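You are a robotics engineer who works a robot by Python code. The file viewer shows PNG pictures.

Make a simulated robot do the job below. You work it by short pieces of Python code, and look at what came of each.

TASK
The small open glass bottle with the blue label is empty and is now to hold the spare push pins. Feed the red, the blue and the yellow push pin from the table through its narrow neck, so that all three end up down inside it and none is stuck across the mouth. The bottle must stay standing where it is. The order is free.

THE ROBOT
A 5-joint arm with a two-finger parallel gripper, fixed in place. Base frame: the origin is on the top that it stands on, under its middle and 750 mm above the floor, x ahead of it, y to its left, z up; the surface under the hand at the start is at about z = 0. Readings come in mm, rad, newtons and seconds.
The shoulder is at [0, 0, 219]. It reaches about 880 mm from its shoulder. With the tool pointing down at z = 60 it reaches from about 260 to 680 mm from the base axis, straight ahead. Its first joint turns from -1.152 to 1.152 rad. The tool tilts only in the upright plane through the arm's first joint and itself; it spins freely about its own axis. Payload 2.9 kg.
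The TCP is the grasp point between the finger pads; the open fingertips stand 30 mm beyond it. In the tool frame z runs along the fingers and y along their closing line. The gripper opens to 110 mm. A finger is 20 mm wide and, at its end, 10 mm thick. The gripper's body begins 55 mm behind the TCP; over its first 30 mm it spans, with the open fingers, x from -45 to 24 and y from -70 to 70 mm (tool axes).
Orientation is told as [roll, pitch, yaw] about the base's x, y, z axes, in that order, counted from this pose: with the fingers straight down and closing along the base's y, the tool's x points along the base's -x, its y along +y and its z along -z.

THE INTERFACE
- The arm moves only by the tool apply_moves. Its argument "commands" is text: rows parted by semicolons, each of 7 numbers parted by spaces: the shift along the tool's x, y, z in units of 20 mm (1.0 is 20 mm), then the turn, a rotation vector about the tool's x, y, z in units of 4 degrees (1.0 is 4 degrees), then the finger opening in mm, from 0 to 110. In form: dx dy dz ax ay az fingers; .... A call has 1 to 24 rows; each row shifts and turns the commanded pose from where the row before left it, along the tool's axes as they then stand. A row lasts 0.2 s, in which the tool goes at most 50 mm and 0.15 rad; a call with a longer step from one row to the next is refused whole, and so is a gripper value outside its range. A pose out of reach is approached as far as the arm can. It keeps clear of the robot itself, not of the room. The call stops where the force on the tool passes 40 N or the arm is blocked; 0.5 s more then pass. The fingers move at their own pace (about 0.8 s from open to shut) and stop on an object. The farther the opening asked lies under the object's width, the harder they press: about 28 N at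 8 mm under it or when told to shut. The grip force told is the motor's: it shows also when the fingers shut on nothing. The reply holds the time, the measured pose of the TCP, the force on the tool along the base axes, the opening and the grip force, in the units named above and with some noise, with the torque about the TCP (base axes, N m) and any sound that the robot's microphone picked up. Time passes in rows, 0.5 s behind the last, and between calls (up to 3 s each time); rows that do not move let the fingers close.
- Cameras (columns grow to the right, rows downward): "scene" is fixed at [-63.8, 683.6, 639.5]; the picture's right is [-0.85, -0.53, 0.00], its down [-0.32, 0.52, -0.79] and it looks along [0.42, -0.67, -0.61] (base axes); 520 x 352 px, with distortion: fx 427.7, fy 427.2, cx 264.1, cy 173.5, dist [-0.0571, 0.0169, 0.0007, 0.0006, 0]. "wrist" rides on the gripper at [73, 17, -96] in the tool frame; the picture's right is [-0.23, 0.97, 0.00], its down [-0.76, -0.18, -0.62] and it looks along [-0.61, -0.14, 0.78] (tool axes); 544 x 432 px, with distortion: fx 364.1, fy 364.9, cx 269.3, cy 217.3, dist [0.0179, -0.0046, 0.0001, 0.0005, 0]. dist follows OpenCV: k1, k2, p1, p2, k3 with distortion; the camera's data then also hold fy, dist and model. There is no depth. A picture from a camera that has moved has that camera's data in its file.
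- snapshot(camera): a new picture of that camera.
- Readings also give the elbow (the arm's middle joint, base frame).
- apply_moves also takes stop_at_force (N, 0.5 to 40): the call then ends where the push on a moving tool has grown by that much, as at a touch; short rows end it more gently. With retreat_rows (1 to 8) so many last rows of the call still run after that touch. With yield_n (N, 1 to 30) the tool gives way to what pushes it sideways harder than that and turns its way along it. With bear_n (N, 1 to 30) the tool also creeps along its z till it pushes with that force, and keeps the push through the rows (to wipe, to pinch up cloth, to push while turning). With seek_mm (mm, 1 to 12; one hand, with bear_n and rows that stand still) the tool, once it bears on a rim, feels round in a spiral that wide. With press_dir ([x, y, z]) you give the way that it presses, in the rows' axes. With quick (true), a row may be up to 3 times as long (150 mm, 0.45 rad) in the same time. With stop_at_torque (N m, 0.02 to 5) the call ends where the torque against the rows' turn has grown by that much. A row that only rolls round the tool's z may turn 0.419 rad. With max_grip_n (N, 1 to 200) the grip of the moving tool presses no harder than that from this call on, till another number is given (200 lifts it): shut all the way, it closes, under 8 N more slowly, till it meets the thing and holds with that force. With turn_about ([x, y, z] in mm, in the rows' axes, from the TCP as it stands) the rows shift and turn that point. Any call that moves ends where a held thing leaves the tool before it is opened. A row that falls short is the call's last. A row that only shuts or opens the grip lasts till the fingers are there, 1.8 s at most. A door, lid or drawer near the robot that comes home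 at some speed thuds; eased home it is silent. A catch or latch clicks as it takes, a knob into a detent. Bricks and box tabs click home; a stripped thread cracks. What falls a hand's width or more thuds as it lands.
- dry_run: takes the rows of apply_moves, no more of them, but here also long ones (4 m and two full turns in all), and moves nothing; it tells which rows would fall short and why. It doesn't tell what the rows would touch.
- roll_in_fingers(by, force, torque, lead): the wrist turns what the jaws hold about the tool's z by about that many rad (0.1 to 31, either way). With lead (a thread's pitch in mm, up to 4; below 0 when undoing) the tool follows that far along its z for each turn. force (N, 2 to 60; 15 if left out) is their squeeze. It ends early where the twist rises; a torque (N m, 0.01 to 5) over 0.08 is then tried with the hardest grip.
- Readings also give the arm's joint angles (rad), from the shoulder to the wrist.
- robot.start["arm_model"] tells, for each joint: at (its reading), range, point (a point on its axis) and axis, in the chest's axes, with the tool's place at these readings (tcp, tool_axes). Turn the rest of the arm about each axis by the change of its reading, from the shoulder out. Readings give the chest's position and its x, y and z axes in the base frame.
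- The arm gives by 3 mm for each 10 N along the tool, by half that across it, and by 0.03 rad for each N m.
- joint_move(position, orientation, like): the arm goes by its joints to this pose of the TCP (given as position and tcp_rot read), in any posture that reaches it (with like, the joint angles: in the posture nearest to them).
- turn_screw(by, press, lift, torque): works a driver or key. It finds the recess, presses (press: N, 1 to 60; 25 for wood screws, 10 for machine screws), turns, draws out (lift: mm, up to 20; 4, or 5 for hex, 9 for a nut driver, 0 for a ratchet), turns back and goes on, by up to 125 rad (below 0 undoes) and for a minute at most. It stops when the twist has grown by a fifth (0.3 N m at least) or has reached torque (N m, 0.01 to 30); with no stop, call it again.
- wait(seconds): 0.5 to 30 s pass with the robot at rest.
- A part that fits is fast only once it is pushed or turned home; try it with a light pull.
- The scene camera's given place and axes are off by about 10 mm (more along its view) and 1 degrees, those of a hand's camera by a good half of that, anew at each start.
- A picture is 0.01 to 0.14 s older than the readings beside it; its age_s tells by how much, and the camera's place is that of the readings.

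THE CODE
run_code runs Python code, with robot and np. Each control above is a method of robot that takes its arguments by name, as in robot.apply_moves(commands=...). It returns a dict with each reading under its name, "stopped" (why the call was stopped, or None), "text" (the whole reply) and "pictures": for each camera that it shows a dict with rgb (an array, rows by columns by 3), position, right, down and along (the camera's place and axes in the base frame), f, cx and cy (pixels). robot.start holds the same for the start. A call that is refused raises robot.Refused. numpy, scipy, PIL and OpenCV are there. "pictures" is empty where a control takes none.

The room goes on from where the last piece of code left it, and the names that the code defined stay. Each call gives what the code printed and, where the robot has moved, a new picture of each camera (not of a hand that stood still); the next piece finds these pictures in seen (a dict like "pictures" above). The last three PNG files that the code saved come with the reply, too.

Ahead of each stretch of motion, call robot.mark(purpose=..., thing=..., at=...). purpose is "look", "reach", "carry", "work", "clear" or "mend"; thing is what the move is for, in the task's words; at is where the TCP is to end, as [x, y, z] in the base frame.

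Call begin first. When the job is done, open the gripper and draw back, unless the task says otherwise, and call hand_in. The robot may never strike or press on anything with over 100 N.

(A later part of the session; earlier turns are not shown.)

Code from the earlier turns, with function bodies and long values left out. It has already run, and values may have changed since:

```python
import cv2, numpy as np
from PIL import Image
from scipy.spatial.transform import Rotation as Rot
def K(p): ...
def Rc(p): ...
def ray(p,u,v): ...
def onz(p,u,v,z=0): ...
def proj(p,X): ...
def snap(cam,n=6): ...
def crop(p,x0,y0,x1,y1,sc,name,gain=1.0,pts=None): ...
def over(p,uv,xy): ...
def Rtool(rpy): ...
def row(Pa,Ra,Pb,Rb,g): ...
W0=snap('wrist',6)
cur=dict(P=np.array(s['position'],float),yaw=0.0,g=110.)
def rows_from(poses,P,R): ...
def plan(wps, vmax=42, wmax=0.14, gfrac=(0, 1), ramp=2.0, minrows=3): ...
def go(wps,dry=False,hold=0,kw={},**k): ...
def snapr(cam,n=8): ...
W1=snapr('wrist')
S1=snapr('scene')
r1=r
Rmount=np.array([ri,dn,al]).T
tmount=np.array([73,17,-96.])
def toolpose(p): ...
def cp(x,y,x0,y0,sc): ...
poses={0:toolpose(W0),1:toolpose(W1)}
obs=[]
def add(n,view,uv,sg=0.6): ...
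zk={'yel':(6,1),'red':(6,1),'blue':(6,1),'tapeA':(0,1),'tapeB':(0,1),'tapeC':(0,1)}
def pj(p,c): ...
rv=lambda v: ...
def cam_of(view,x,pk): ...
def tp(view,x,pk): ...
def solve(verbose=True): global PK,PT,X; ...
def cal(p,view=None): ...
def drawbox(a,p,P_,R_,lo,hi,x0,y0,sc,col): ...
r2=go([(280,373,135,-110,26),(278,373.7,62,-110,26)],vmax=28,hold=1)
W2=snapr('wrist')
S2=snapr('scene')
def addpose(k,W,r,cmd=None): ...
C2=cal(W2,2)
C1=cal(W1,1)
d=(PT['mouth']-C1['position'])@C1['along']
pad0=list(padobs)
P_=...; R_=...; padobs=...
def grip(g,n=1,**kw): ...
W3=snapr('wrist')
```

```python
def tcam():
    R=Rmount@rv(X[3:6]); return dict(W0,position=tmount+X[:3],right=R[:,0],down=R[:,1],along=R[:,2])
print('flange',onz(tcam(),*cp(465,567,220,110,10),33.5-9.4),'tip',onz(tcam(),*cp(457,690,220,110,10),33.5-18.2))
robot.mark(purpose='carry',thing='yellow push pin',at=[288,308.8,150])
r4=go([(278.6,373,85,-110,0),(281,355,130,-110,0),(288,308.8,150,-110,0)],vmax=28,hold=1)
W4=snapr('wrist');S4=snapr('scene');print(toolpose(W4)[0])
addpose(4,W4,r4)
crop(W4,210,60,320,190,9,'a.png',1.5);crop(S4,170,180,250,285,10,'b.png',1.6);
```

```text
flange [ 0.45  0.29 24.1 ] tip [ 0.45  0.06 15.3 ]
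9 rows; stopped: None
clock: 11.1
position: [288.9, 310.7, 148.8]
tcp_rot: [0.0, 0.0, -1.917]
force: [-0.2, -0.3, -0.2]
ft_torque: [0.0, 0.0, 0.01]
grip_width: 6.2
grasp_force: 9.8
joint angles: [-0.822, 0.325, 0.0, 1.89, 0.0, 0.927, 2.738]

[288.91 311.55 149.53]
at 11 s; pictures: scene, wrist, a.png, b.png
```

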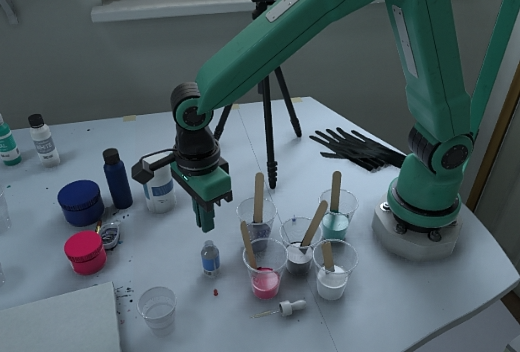

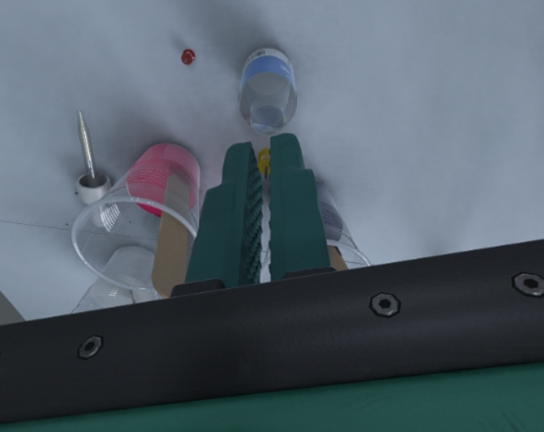

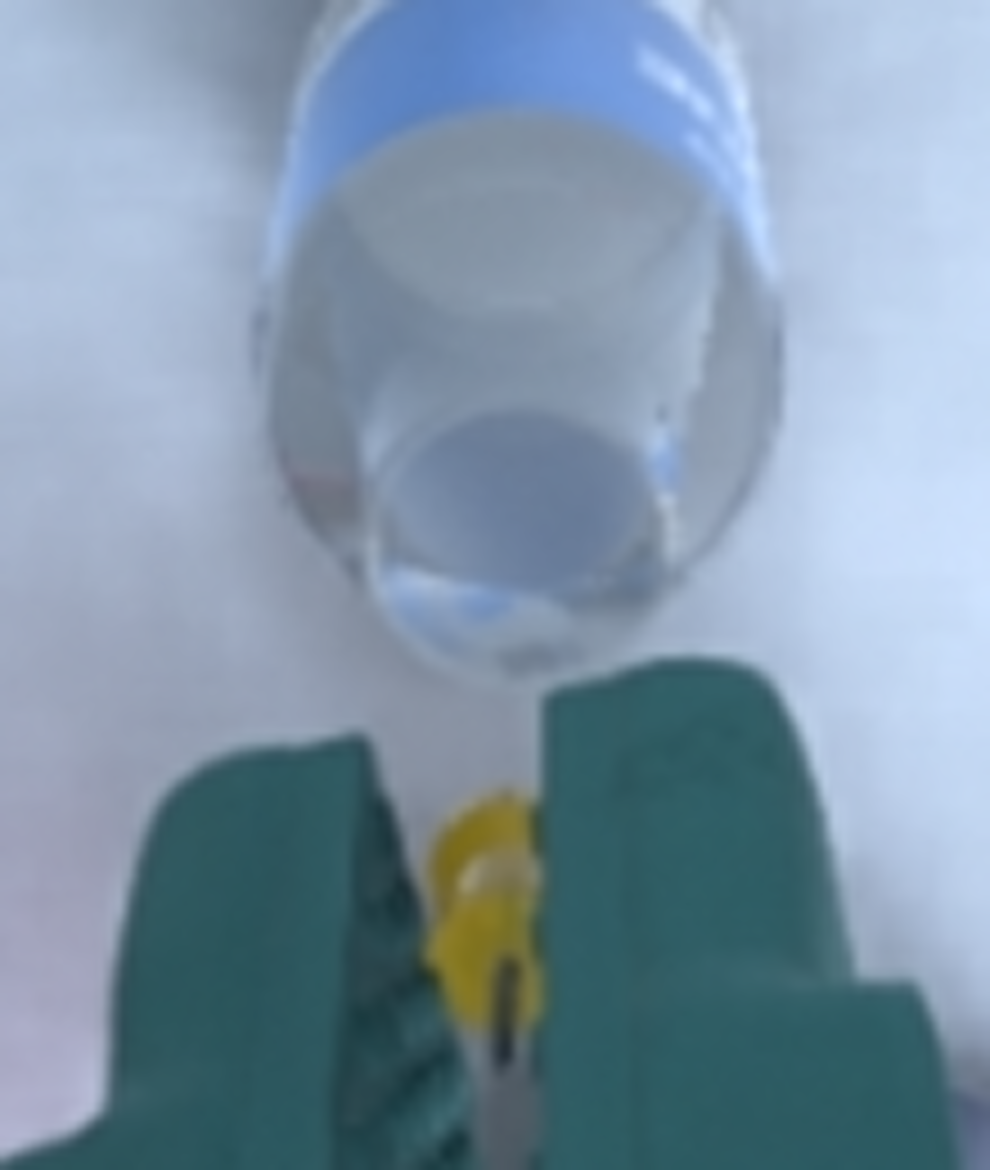

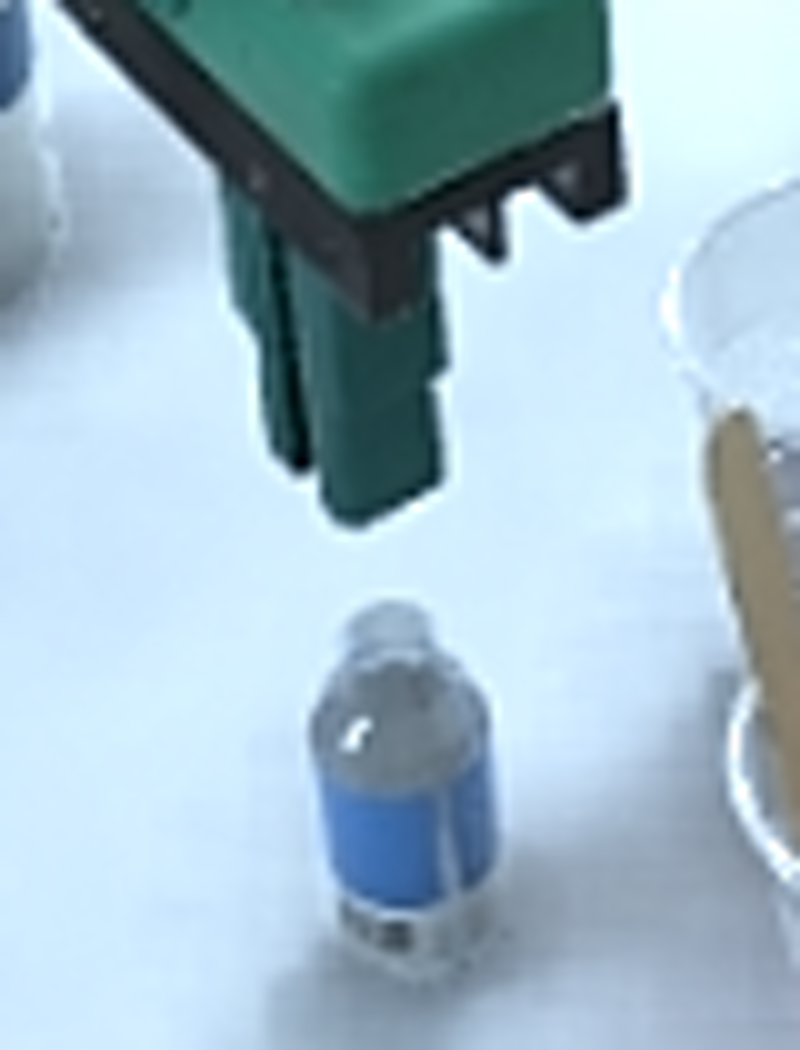

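```python
addpose(4,W4,r4,np.array([288.6,310.5,149.4]))
add('mouth',4,cp(519,542,210,60,9),.5)
def blob(p,u,v,rad,f):
    a=p['rgb'][int(v)-rad:int(v)+rad+1,int(u)-rad:int(u)+rad+1]; m=f(a); bg=np.median(m); m=np.clip((m-bg)/(np.percentile(m,97)-bg)*2.5-.6,0,1)
    yy,xx=np.mgrid[:m.shape[0],:m.shape[1]]; return (int(u)-rad+(m*xx).sum()/m.sum(),int(v)-rad+(m*yy).sum()/m.sum())
uv=blob(W4,188,57,13,lambda a:a[...,0]-a[...,2]);print(uv);add('red',4,uv,.4)
add('droptip',4,(79.5,110),1)
solve()
P_,R_=tp(4,X,PK);print(P_,'mouth in tool',R_.T@(PT['mouth']-P_))
def circ(a,p,c,r,x0,y0,sc,col=(255,0,0)):
    U=proj(p,np.array(c)+np.array([[r*np.cos(t),r*np.sin(t),0] for t in np.linspace(0,2*np.pi,40)]))
    for q in((U-[x0,y0]+.5)*sc-.5): cv2.circle(a,(int(round(q[0])),int(round(q[1]))),1,col,-1)
M=PT['mouth'];outs=[]
for p,v,box,sc in((W4,4,(228,40,308,145),9),(W1,1,(262,88,318,163),12.6),(S4,'s',(194,234,226,279),21)):
    a=crop(p,*box,sc,None,1.5);c=cal(p,v)
    for z,r_ in((M[2],8.6),(M[2],7.3),(50,16.5),(0,16.5)): circ(a,c,[M[0],M[1],z],r_,box[0],box[1],sc)
    outs.append(a[:945])
Image.fromarray(np.hstack(outs)).save('a.png')
```

```text
(np.float64(187.56849863931797), np.float64(56.23068125911237))
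cost 10.394339171796856 wrist [-1.71  1.54 -3.75 -0.07 -0.17  0.06] [0.39 0.46 0.48 0.16 0.16 0.08] scene [-5.88 13.15 -8.16 -0.04 -0.22 -0.37] pad [-0.1 -0.2]
blue [227.13 107.15   5.24] [1.08 1.46 0.59]
droptip [170.24 360.07  13.08] [1.07 0.65 1.32]
jar [494.79 218.94 120.95] [1.2  1.04 1.6 ]
mouth [288.33 309.62  78.27] [0.5  0.73 1.55]
pinkrim [183.21 288.88  90.44] [0.91 1.11 1.43]
pinkstick [226.01 289.95 148.6 ] [1.18 1.56 1.8 ]
red [251.33 345.98   5.1 ] [0.45 0.46 0.52]
tapeA [845.58  10.27  -0.15] [2.8  1.99 0.97]
tapeB [818.69 -13.72   0.05] [2.68 1.99 0.97]
tapeC [ 602.02 -233.29   -0.11] [1.86 2.37 0.98]
yel [278.07 375.64   5.35] [0.41 0.44 0.56]
[]
[288.71 310.85 149.38] mouth in tool [-1.15  0.11 71.12]
at 11 s; pictures: none, as the robot has not moved
```

View /workdir/runs/start0/a.png

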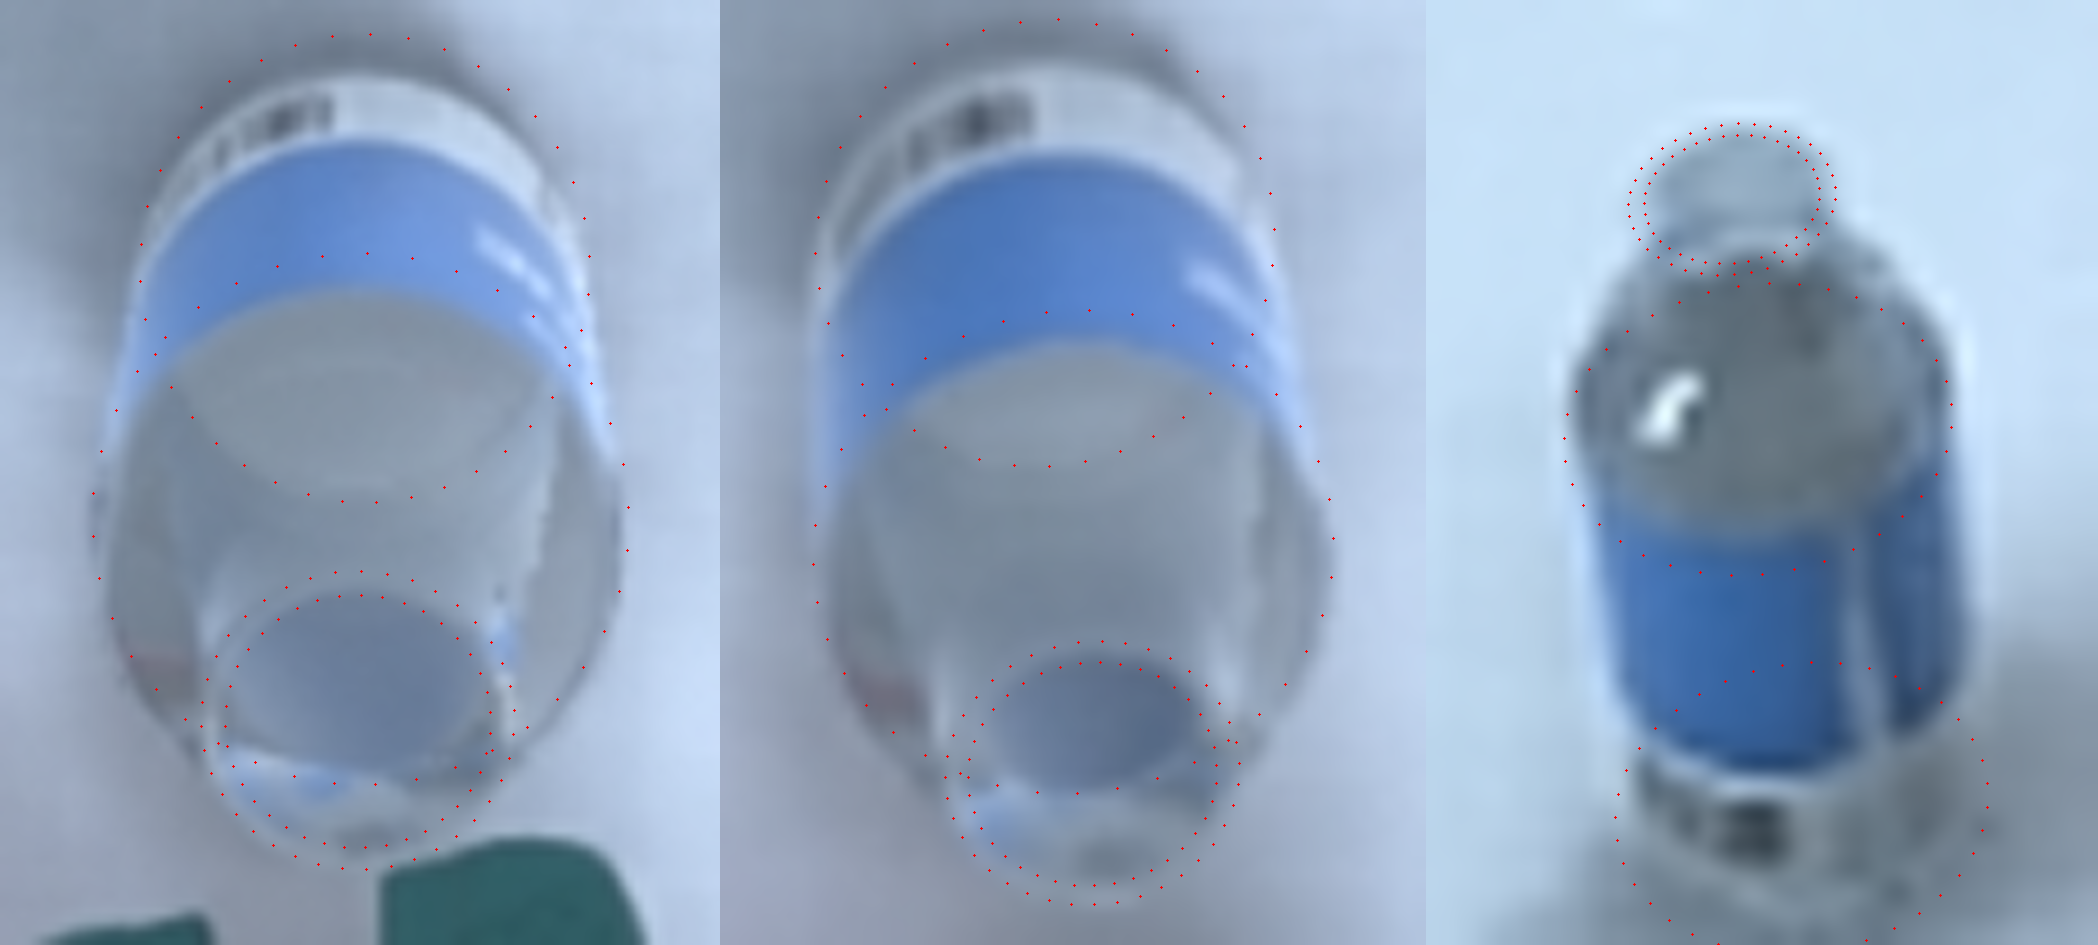

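```python
robot.mark(purpose='carry',thing='yellow push pin',at=[288.1,309.0,110.5])
r5=go([(288.1,309.0,110.5,-110,0)],vmax=12,kw=dict(stop_at_force=3))
W5=snapr('wrist');S5=snapr('scene');print(toolpose(W5)[0])
addpose(5,W5,r5)
a=crop(W5,220,110,320,210,10,'a.png',1.6);crop(S5,180,210,240,285,14,'b.png',1.6);
```

```text
6 rows; stopped: None
clock: 13.3
position: [288.7, 310.5, 111.4]
tcp_rot: [0.0, -0.002, -1.917]
force: [0.5, -1.0, 0.3]
ft_torque: [0.01, -0.02, -0.02]
grip_width: 6.2
grasp_force: 9.4
joint angles: [-0.82, 0.386, 0.0, 1.936, 0.0, 0.822, 2.738]

[287.19 308.08 109.48]
at 13 s; pictures: scene, wrist, a.png, b.png
```

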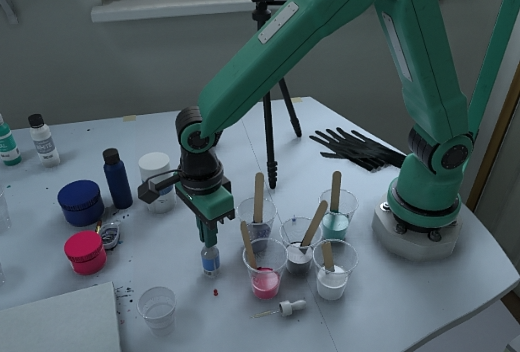

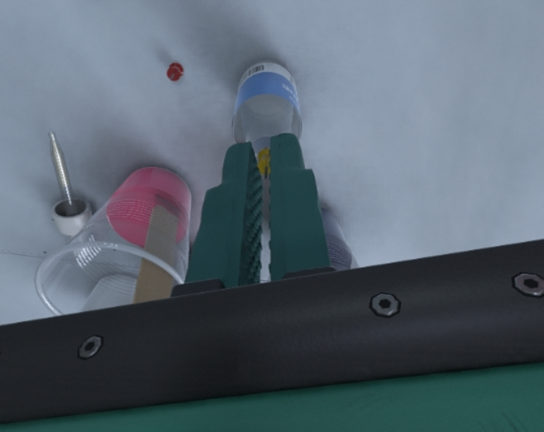

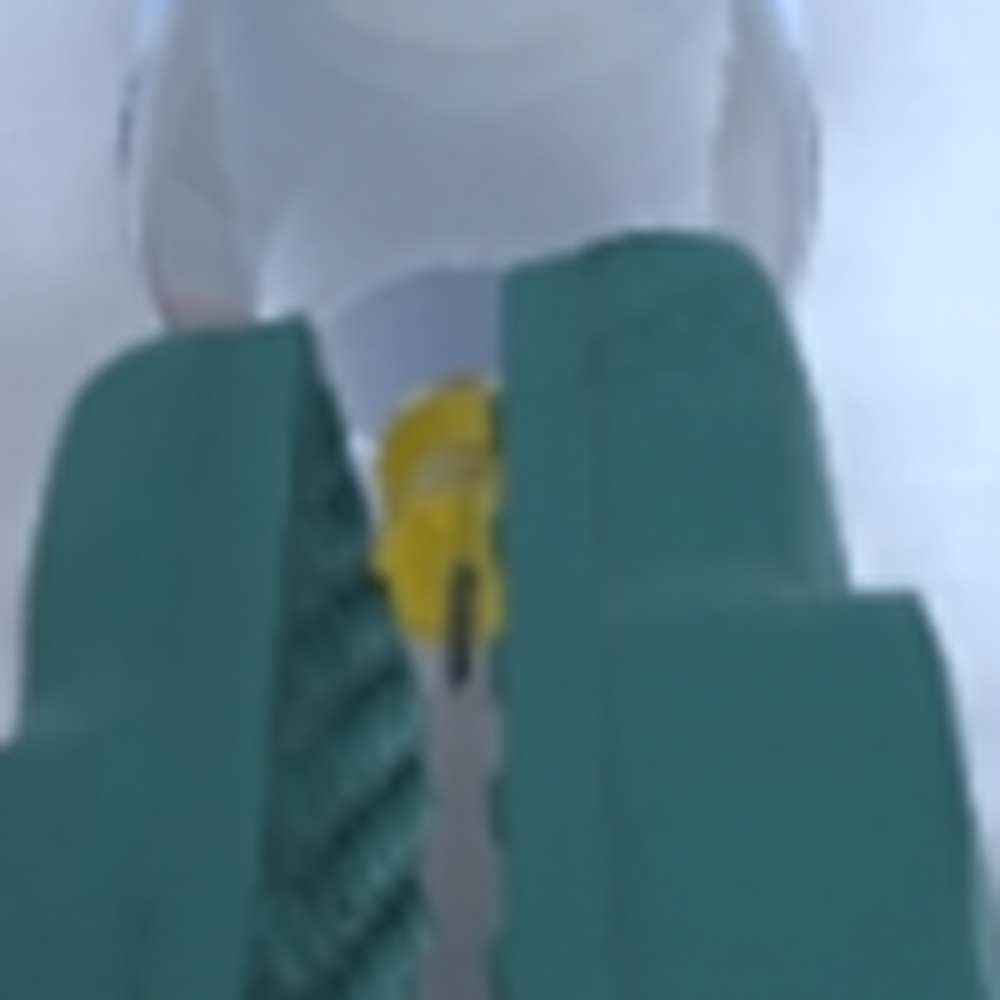

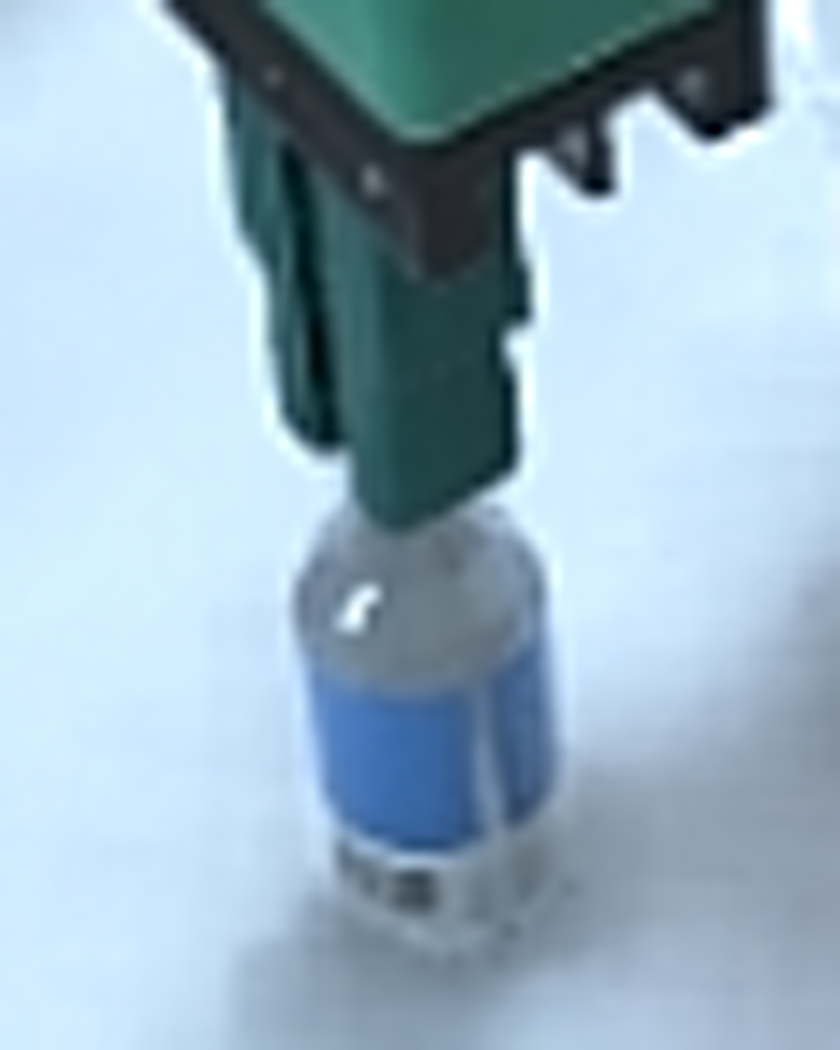

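```python
add('mouth',5,cp(474,425,220,110,10),.6)
uv=blob(W5,175,71,14,lambda a:a[...,0]-a[...,2]);add('red',5,uv,.4)
add('droptip',5,(51,132),1)
solve()
P_,R_=tp(5,X,PK);print(P_,'mouth in tool',R_.T@(PT['mouth']-P_))
M=PT['mouth'];a=crop(W5,220,50,320,190,8,None,1.5);c=cal(W5,5)
for z,r_ in((M[2],8.6),(M[2],7.5),(56,16.5),(0,16.5)): circ(a,c,[M[0],M[1],z],r_,220,50,8)
Image.fromarray(a).save('d.png')
```

```text
cost 13.776913172984607 wrist [-1.84  1.44 -3.91 -0.   -0.14  0.05] [0.39 0.46 0.48 0.16 0.16 0.08] scene [-5.71 13.23 -8.05 -0.06 -0.21 -0.35] pad [-0.1  -0.25]
blue [227.5  107.54   5.21] [1.06 1.42 0.59]
droptip [170.54 360.27  12.99] [1.   0.54 1.23]
jar [494.61 219.13 120.94] [1.2  1.04 1.6 ]
mouth [288.49 309.57  77.11] [0.47 0.69 1.45]
pinkrim [183.33 288.94  90.19] [0.9  1.1  1.43]
pinkstick [226.12 290.   148.44] [1.17 1.56 1.8 ]
red [251.58 346.16   5.08] [0.4  0.39 0.51]
tapeA [844.97  10.68  -0.14] [2.79 1.97 0.97]
tapeB [818.11 -13.31   0.06] [2.66 1.98 0.97]
tapeC [ 601.68 -232.85   -0.12] [1.85 2.35 0.98]
yel [278.26 375.81   5.36] [0.38 0.41 0.56]
[]
[287.57 308.88 110.8 ] mouth in tool [ 1.03  0.68 33.68]
at 13 s; pictures: d.png
```

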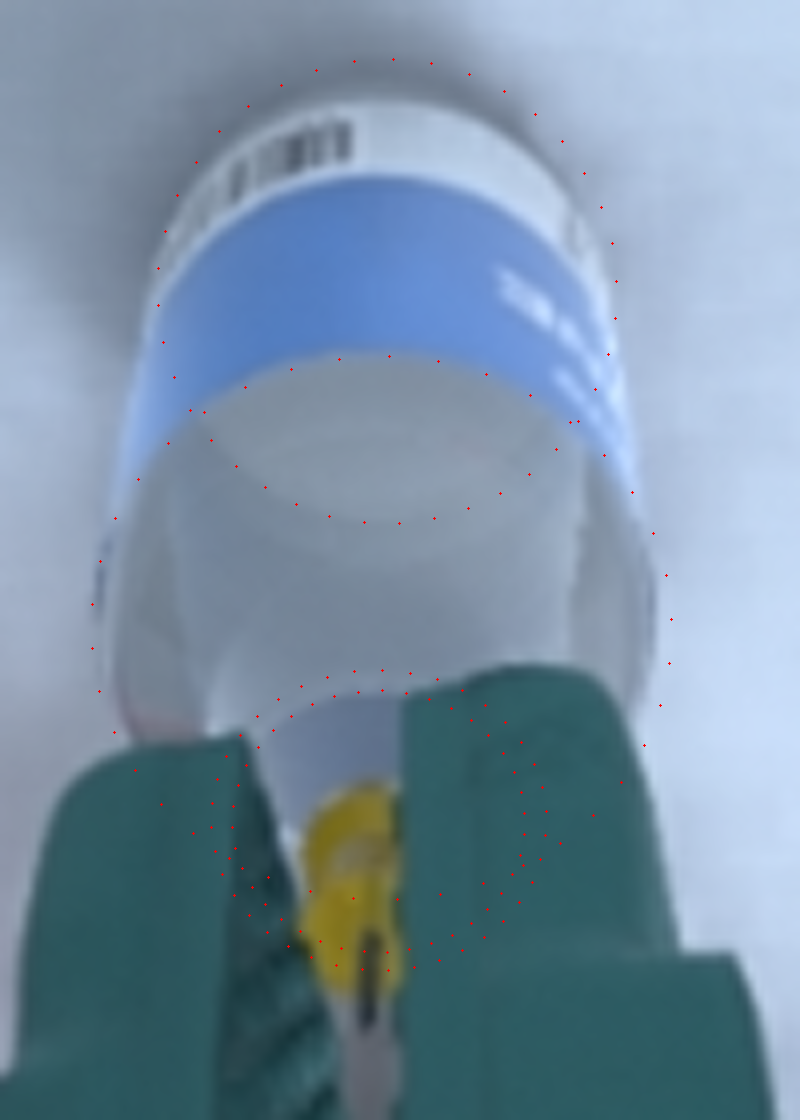

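```python
robot.mark(purpose='clear',thing='yellow push pin',at=[288.1,309.0,110.5])
r6=grip(22)
W6=snapr('wrist');S6=snapr('scene')
crop(W6,220,50,320,190,8,'a.png',1.6);crop(S6,180,210,240,285,14,'b.png',1.6);
```

```text
stopped: None
clock: 13.8
position: [288.8, 310.4, 111.2]
tcp_rot: [0.0, -0.002, -1.917]
force: [-0.4, 0.3, 0.8]
mean force: [0.01, 0.51, -0.09]
ft_torque: [-0.02, 0.02, -0.01]
grip_width: 22.2
grasp_force: 0.1
joint angles: [-0.82, 0.386, 0.0, 1.936, 0.0, 0.822, 2.738]
at 14 s; pictures: scene, wrist, a.png, b.png
```

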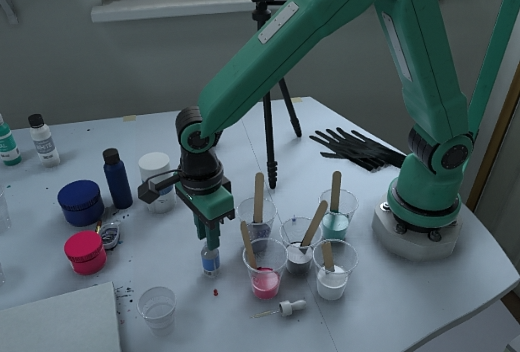

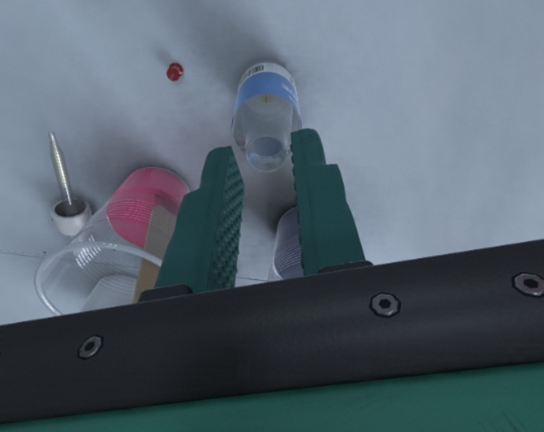

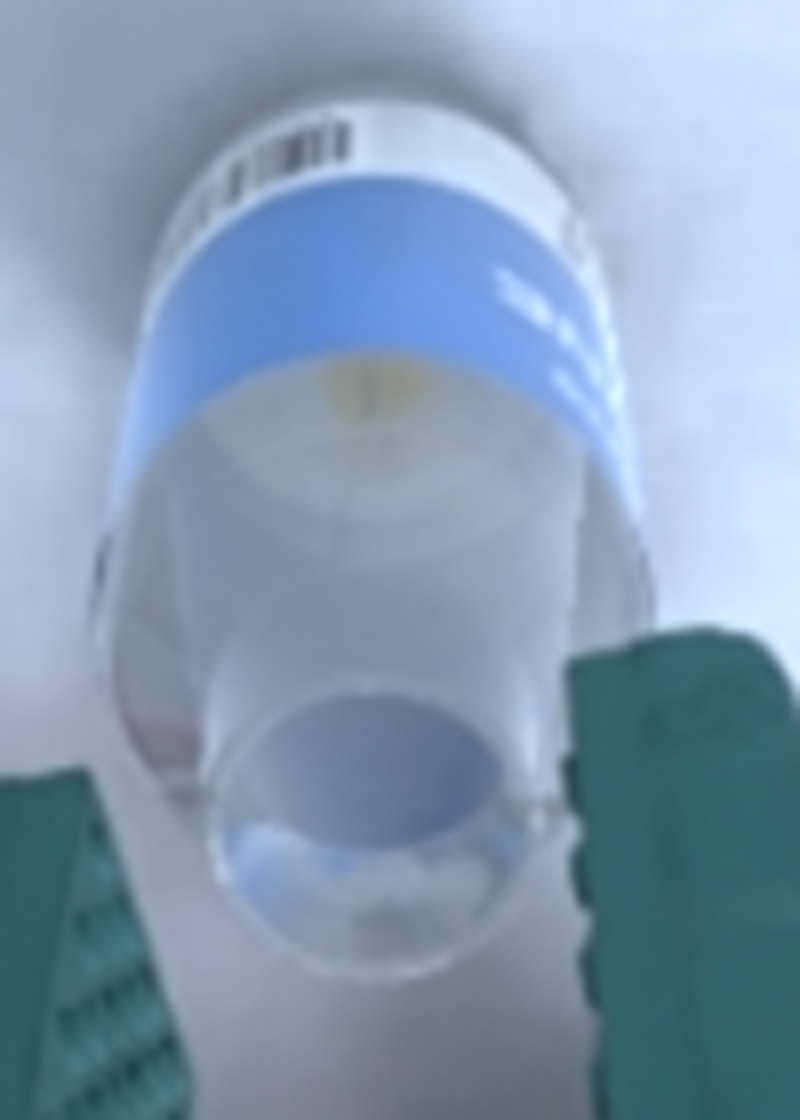

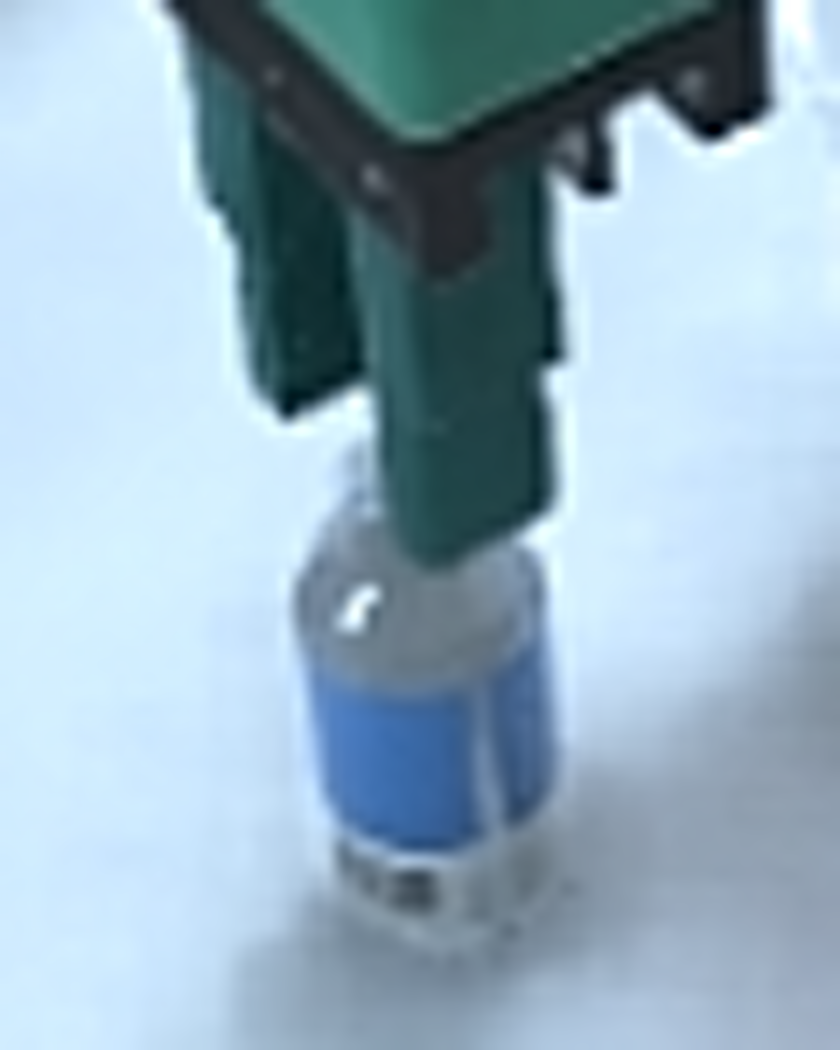

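```python
obs=[o for o in obs if not(o[0]=='mouth' and o[1]==5)];add('mouth',5,cp(376,831,220,50,8),.4);solve(False);print(PT['mouth'])
SC=cal(S1,'s')
cups={n:onz(SC,*cp(x,y,225,160,7),90.5) for n,(x,y) in dict(pink=(285,668),grey=(222,352),silver=(532,507),white=(774,673),teal=(795,291)).items()}
sticks={n:onz(SC,*cp(x,y,225,160,7),148.5) for n,(x,y) in dict(pink=(126,428),grey=(243,87),silver=(700,283),teal=(786,76),white=(706,578)).items()}
def obstacles():
    O={};th=np.linspace(0,2*np.pi,48,endpoint=False)
    ring=lambda c,r,z:np.c_[c[0]+r*np.cos(th),c[1]+r*np.sin(th),z+0*th]
    for n,c in cups.items():
        O[n]=np.vstack([ring(c,38.5,92),ring(c,32,55),ring(c,25,10)])
        t=sticks[n];u=(t-c)[:2];u/=np.linalg.norm(u);b=np.r_[c[:2]-20*u,3];w=np.array([-u[1],u[0],0])
        O[n+'stick']=np.array([b+(t-b)*s_+w*k for s_ in np.linspace(.5,1,14) for k in(-9,-4.5,0,4.5,9)])
    M=PT['mouth'];O['bottle']=np.vstack([ring(M,8.6,M[2]),ring(M,16.5,60),ring(M,16.5,40),ring(M,16.5,20),ring(M,16.5,3)])
    e=onz(SC,157,302.5,66);O['empty']=np.vstack([ring(e,32,67),ring(e,26,30)])
    f=[onz(SC,*uv,6) for uv in((272.3,187),(213.2,144.5),(299,135.5))];cen=np.mean(f,0);top,_=over(SC,(262,50),cen)
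    O['tripod']=np.vstack([ring(f[0]+(top+(f[0]-cen)*.15-f[0])*s_,10,0)[::6]+[0,0,f[0][2]+(top[2]-6)*s_] for s_ in np.linspace(0,1,25)]+[ring(top,28,top[2]+k)[::4] for k in range(-20,120,15)])
    return O,top
O,top=obstacles();print('tripod top',top)
def sbox(Q,lo,hi):
    c=(np.array(lo)+hi)/2;h=(np.array(hi)-lo)/2;q=np.abs(Q-c)-h
    return np.linalg.norm(np.maximum(q,0),axis=1)+np.minimum(q.max(1),0)
camc=tmount-Rmount[:,2]*14
def clear(P,R,g):
    out=[]
    for n,pts in O.items():
        Q=(pts-P)@R
        rr=np.hypot(Q[:,0],Q[:,1])
        a=np.array([30,7,-112.]);b=camc;t=np.clip((Q-a)@(b-a)/np.dot(b-a,b-a),0,1)
        D=dict(body=sbox(Q,(-24,-60,-104),(24,60,-55)),motor=sbox(Q,(-45,-18,-104),(-20,18,-60)),fing=sbox(Q,(-13,-g/2-17,-55),(13,g/2+17,8)),tip=sbox(Q,(-10,-g/2-11,0),(10,g/2+11,30)),
          wrist=np.hypot(np.maximum(rr-36,0),np.maximum(Q[:,2]+103,0)),cam=sbox((Q-camc)@Rmount,(-14,-14,-14),(14,14,14)),rod=np.linalg.norm(Q-a-t[:,None]*(b-a),axis=1)-7)
        out+=[(round(float(d.min()),1),k,n) for k,d in D.items()]
    return sorted(out)
for n in('red','blue'):
    print(n)
    for yaw in range(-120,225,10):
        c=sorted(sum([clear(np.r_[PT[n][:2],z],Rtool([0,0,np.radians(yaw)]),22)[:1] for z in(33.5,45,60,75,90)],[]))
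        print(yaw,c[0],end='; ')
    print()
outs=[]
for S,v,box in((S2,2,(105,200,235,310)),(S5,5,(125,150,255,260))):
    P_,R_=tp(v,X,PK);a=crop(S,*box,7,None,2)
    drawbox(a,SC,P_,R_,(-45,-18,-104),(-20,18,-60),box[0],box[1],7,(255,0,0));drawbox(a,SC,P_,R_,(-24,-60,-104),(24,60,-55),box[0],box[1],7,(255,255,0))
    drawbox(a,SC,P_+R_@camc,R_@Rmount,(-14,-14,-14),(14,14,14),box[0],box[1],7,(255,0,255));outs.append(a)
Image.fromarray(np.hstack(outs)).save('e.png')
```

```text
[288.46 309.69  77.74]
tripod top [409.34 -57.22 281.44]
red
-120 (3.3, 'motor', 'pink'); -110 (3.6, 'motor', 'pink'); -100 (5.6, 'fing', 'bottle'); -90 (-2.2, 'body', 'pink'); -80 (-3.5, 'body', 'pink'); -70 (-3.5, 'body', 'pink'); -60 (-3.5, 'body', 'pink'); -50 (-6.3, 'body', 'pinkstick'); -40 (-7.5, 'body', 'pinkstick'); -30 (-6.5, 'body', 'pinkstick'); -20 (-7.1, 'body', 'pinkstick'); -10 (-6.7, 'body', 'pinkstick'); 0 (1.4, 'body', 'pinkstick'); 10 (5.7, 'fing', 'bottle'); 20 (4.5, 'fing', 'bottle'); 30 (5.6, 'fing', 'bottle'); 40 (7.2, 'fing', 'bottle'); 50 (7.2, 'fing', 'bottle'); 60 (3.3, 'cam', 'pinkstick'); 70 (-4.9, 'rod', 'pinkstick'); 80 (-5.8, 'rod', 'pinkstick'); 90 (-2.2, 'body', 'pink'); 100 (-3.5, 'body', 'pink'); 110 (-3.5, 'body', 'pink'); 120 (-3.5, 'body', 'pink'); 130 (-6.3, 'body', 'pinkstick'); 140 (-7.5, 'body', 'pinkstick'); 150 (-6.5, 'body', 'pinkstick'); 160 (-7.1, 'body', 'pinkstick'); 170 (-6.7, 'body', 'pinkstick'); 180 (1.4, 'body', 'pinkstick'); 190 (4.2, 'motor', 'pink'); 200 (2.7, 'motor', 'pink'); 210 (4.6, 'motor', 'pink'); 220 (5.1, 'motor', 'pinkstick'); 
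blue
-120 (-10.7, 'cam', 'greystick'); -110 (-9.2, 'cam', 'greystick'); -100 (-3.5, 'body', 'teal'); -90 (-3.5, 'body', 'teal'); -80 (-3.5, 'body', 'teal'); -70 (-3.5, 'body', 'teal'); -60 (-3.5, 'body', 'teal'); -50 (-3.5, 'body', 'teal'); -40 (-0.7, 'body', 'grey'); -30 (-0.7, 'body', 'grey'); -20 (0.2, 'cam', 'silverstick'); -10 (1.3, 'body', 'grey'); 0 (-1.0, 'body', 'grey'); 10 (0.2, 'body', 'grey'); 20 (-5.4, 'cam', 'tealstick'); 30 (-11.3, 'cam', 'tealstick'); 40 (-4.2, 'cam', 'tealstick'); 50 (2.0, 'body', 'teal'); 60 (-3.5, 'body', 'teal'); 70 (-3.5, 'body', 'teal'); 80 (-3.5, 'body', 'teal'); 90 (-3.5, 'body', 'teal'); 100 (-3.5, 'body', 'teal'); 110 (-3.5, 'body', 'teal'); 120 (-3.5, 'body', 'teal'); 130 (-3.5, 'body', 'teal'); 140 (-0.7, 'body', 'grey'); 150 (-0.7, 'body', 'grey'); 160 (1.8, 'body', 'grey'); 170 (1.3, 'body', 'grey'); 180 (-1.0, 'body', 'grey'); 190 (0.2, 'body', 'grey'); 200 (3.7, 'body', 'grey'); 210 (4.2, 'motor', 'teal'); 220 (6.4, 'motor', 'teal');
at 14 s; pictures: e.png
```

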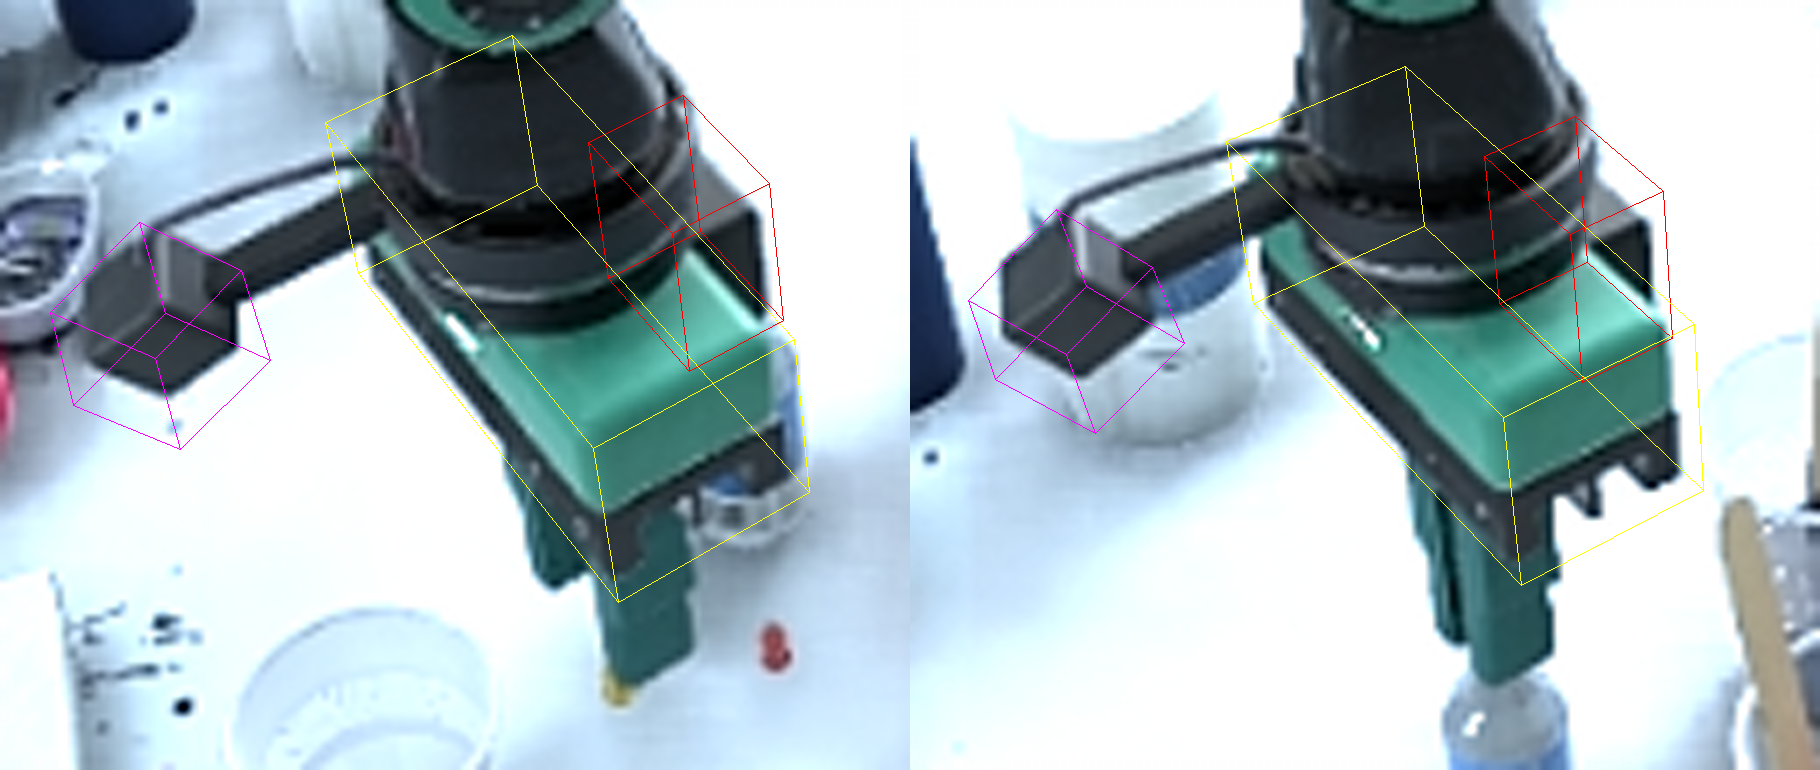

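```python
crop(S1,120,115,205,240,9,'a.png',2.6);crop(S4,160,145,245,240,11,'b.png',2.6);crop(S2,155,220,225,300,13,'c.png',2.6)
T=tcam()
for uv in((0,325),(272,281.5),(543,240)):
    o,d=ray(T,*uv); print([o+d*(x-o[0])/d[0] for x in(22,24)])
# finger outline on near face x=+10
for x,y in((860,407),(880,490),(935,648),(950,652),(826,405),(447,490),(370,720),(335,735),(488,472)):
    o,d=ray(T,*cp(x,y,0,0,2.5)); print(o+d*(9.5-o[0])/d[0])
```

```text
[array([ 22.  , -49.37, -55.16]), array([ 24.  , -46.61, -56.98])]
[array([ 22.  ,   7.31, -55.16]), array([ 24.  ,   7.76, -56.98])]
[array([ 22.  ,  52.51, -55.3 ]), array([ 24.  ,  51.13, -57.11])]
[ 9.5  27.81  0.66]
[  9.5   27.19 -17.23]
[  9.5   27.77 -41.85]
[  9.5   28.9  -42.61]
[ 9.5  23.8   2.77]
[  9.5  -27.63   0.6 ]
[  9.5  -27.44 -39.36]
[  9.5  -30.83 -40.61]
[  9.5  -22.21   3.08]
at 14 s; pictures: a.png, b.png, c.png
```

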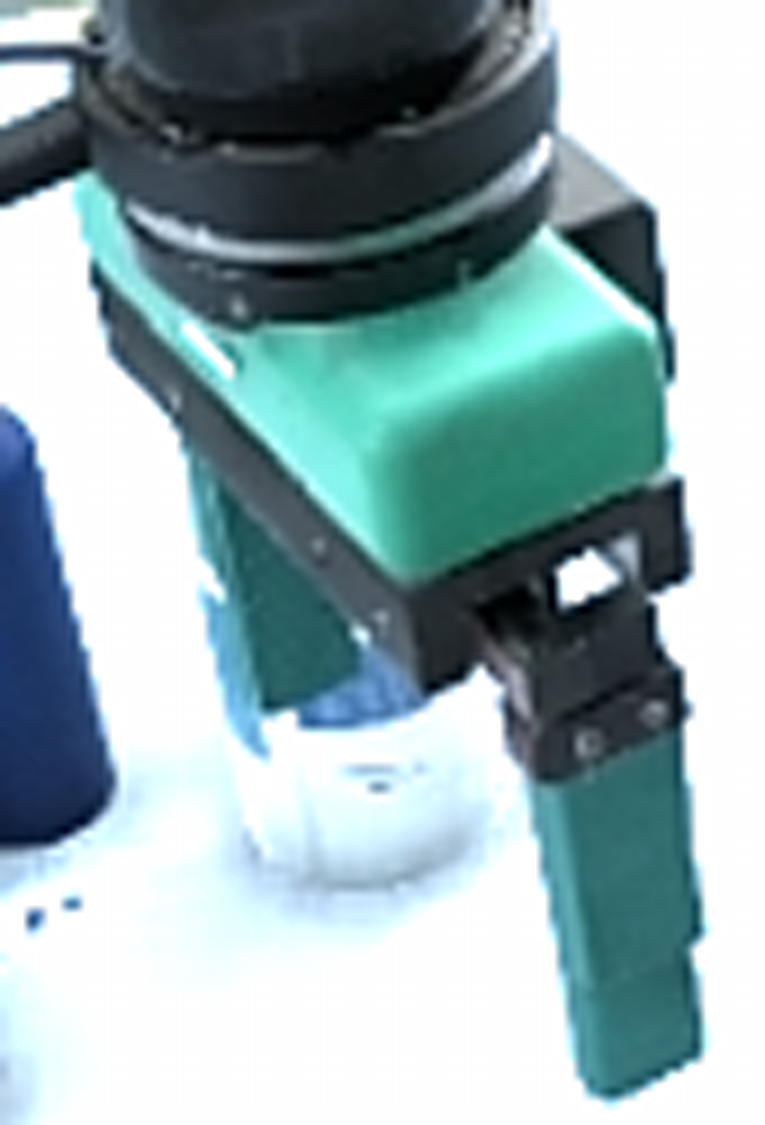

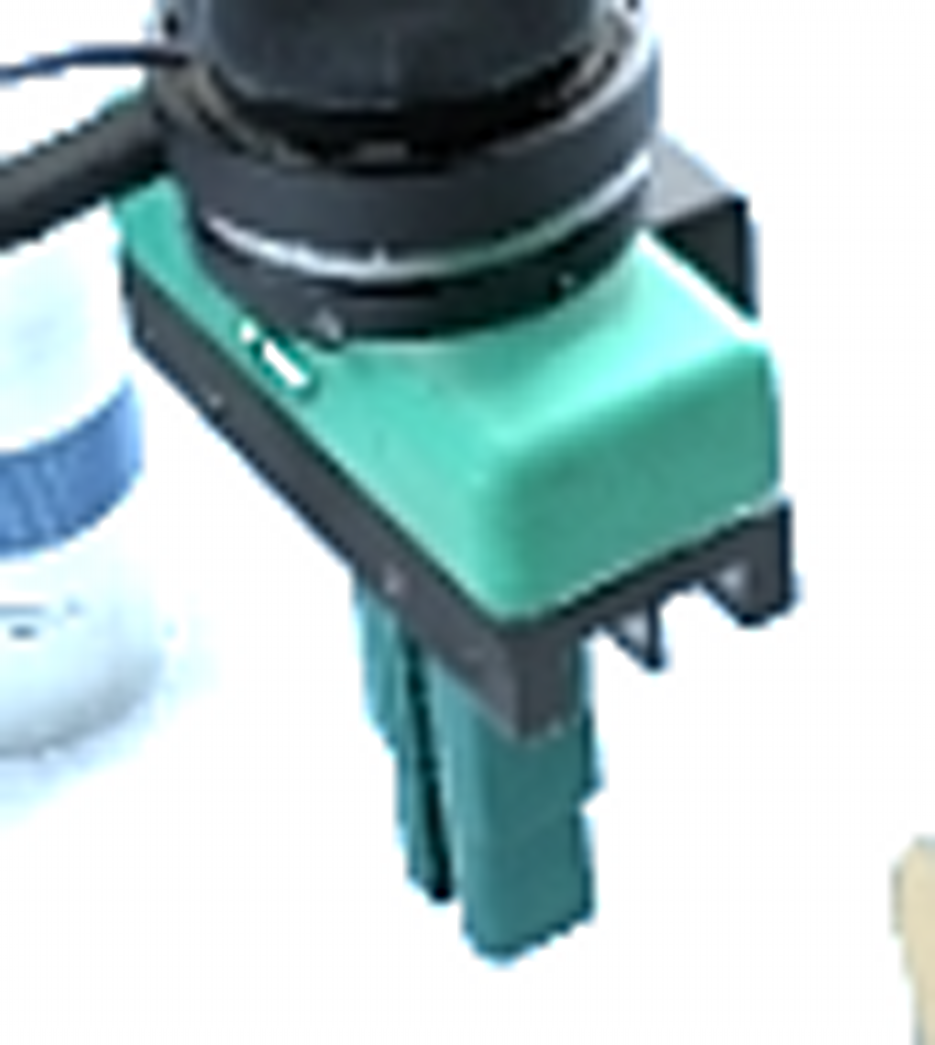

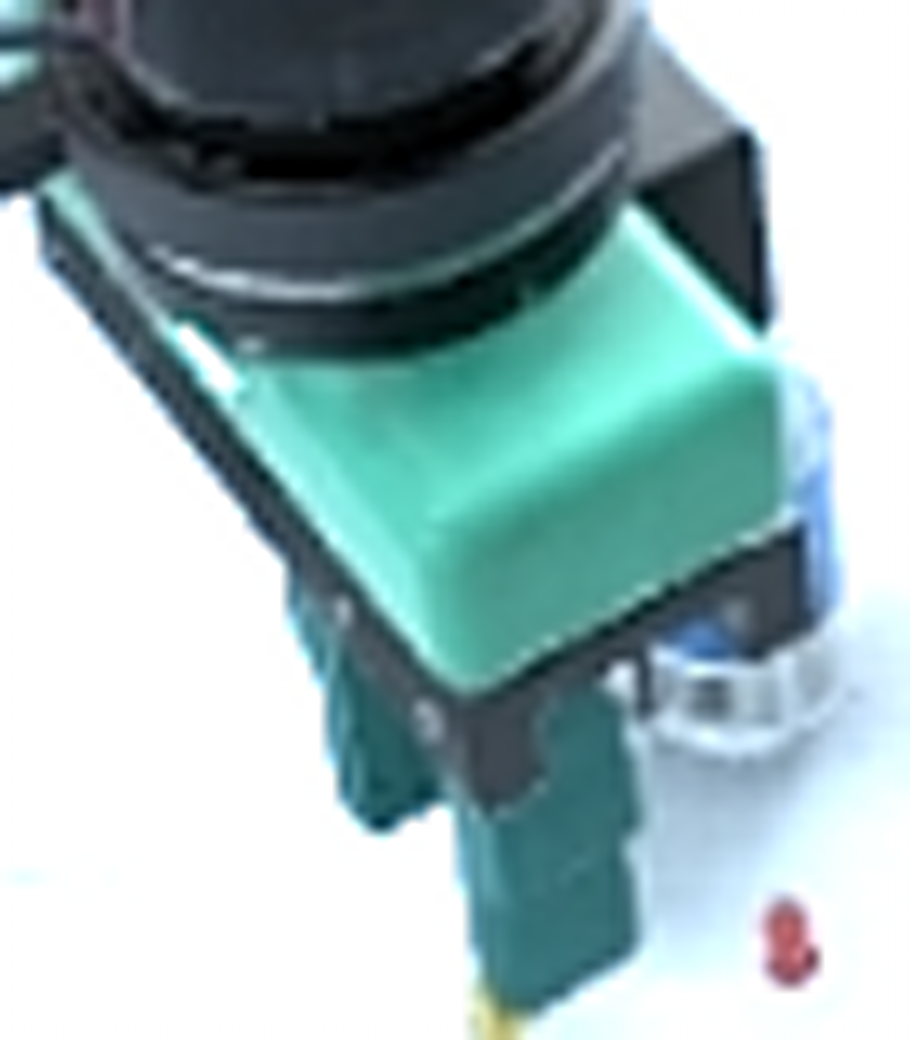

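```python
def tray(v,uv):
    o,d=ray(SC,*uv);P,R=tp(v,X,PK);return R.T@(o-P),R.T@d
def tpl(v,uv,ax,val):
    o,d=tray(v,uv);return o+d*(val-o[ax])/d[ax]
print('rail',tpl(4,cp(519,742,160,145,11),2,-55.5),tpl(4,cp(800,603,160,145,11),2,-55.5),tpl(4,cp(133,345,160,145,11),2,-55.5),tpl(1,cp(424,697,120,115,9),2,-55.5),tpl(1,cp(692,580,120,115,9),2,-55.5),tpl(1,cp(110,352,120,115,9),2,-55.5))
print('motor',tpl(4,cp(748,197,160,145,11),0,-45),tpl(1,cp(655,203,120,115,9),0,-45),tpl(2,cp(755,130,155,220,13),0,-45),tpl(1,cp(676,378,120,115,9),0,-45),tpl(2,cp(772,330,155,220,13),0,-45))
```

```text
rail [ 22.78 -53.47 -55.5 ] [-22.81 -53.26 -55.5 ] [ 22.18  55.13 -55.5 ] [ 23.32 -54.6  -55.5 ] [-21.07 -55.06 -55.5 ] [ 22.68  54.95 -55.5 ]
motor [-45.   -10.93 -90.48] [-45.   -10.47 -90.04] [-45.   -10.89 -90.08] [-45.  -10.3 -56.9] [-45.    -9.95 -54.09]
at 14 s; pictures: none, as the robot has not moved
```

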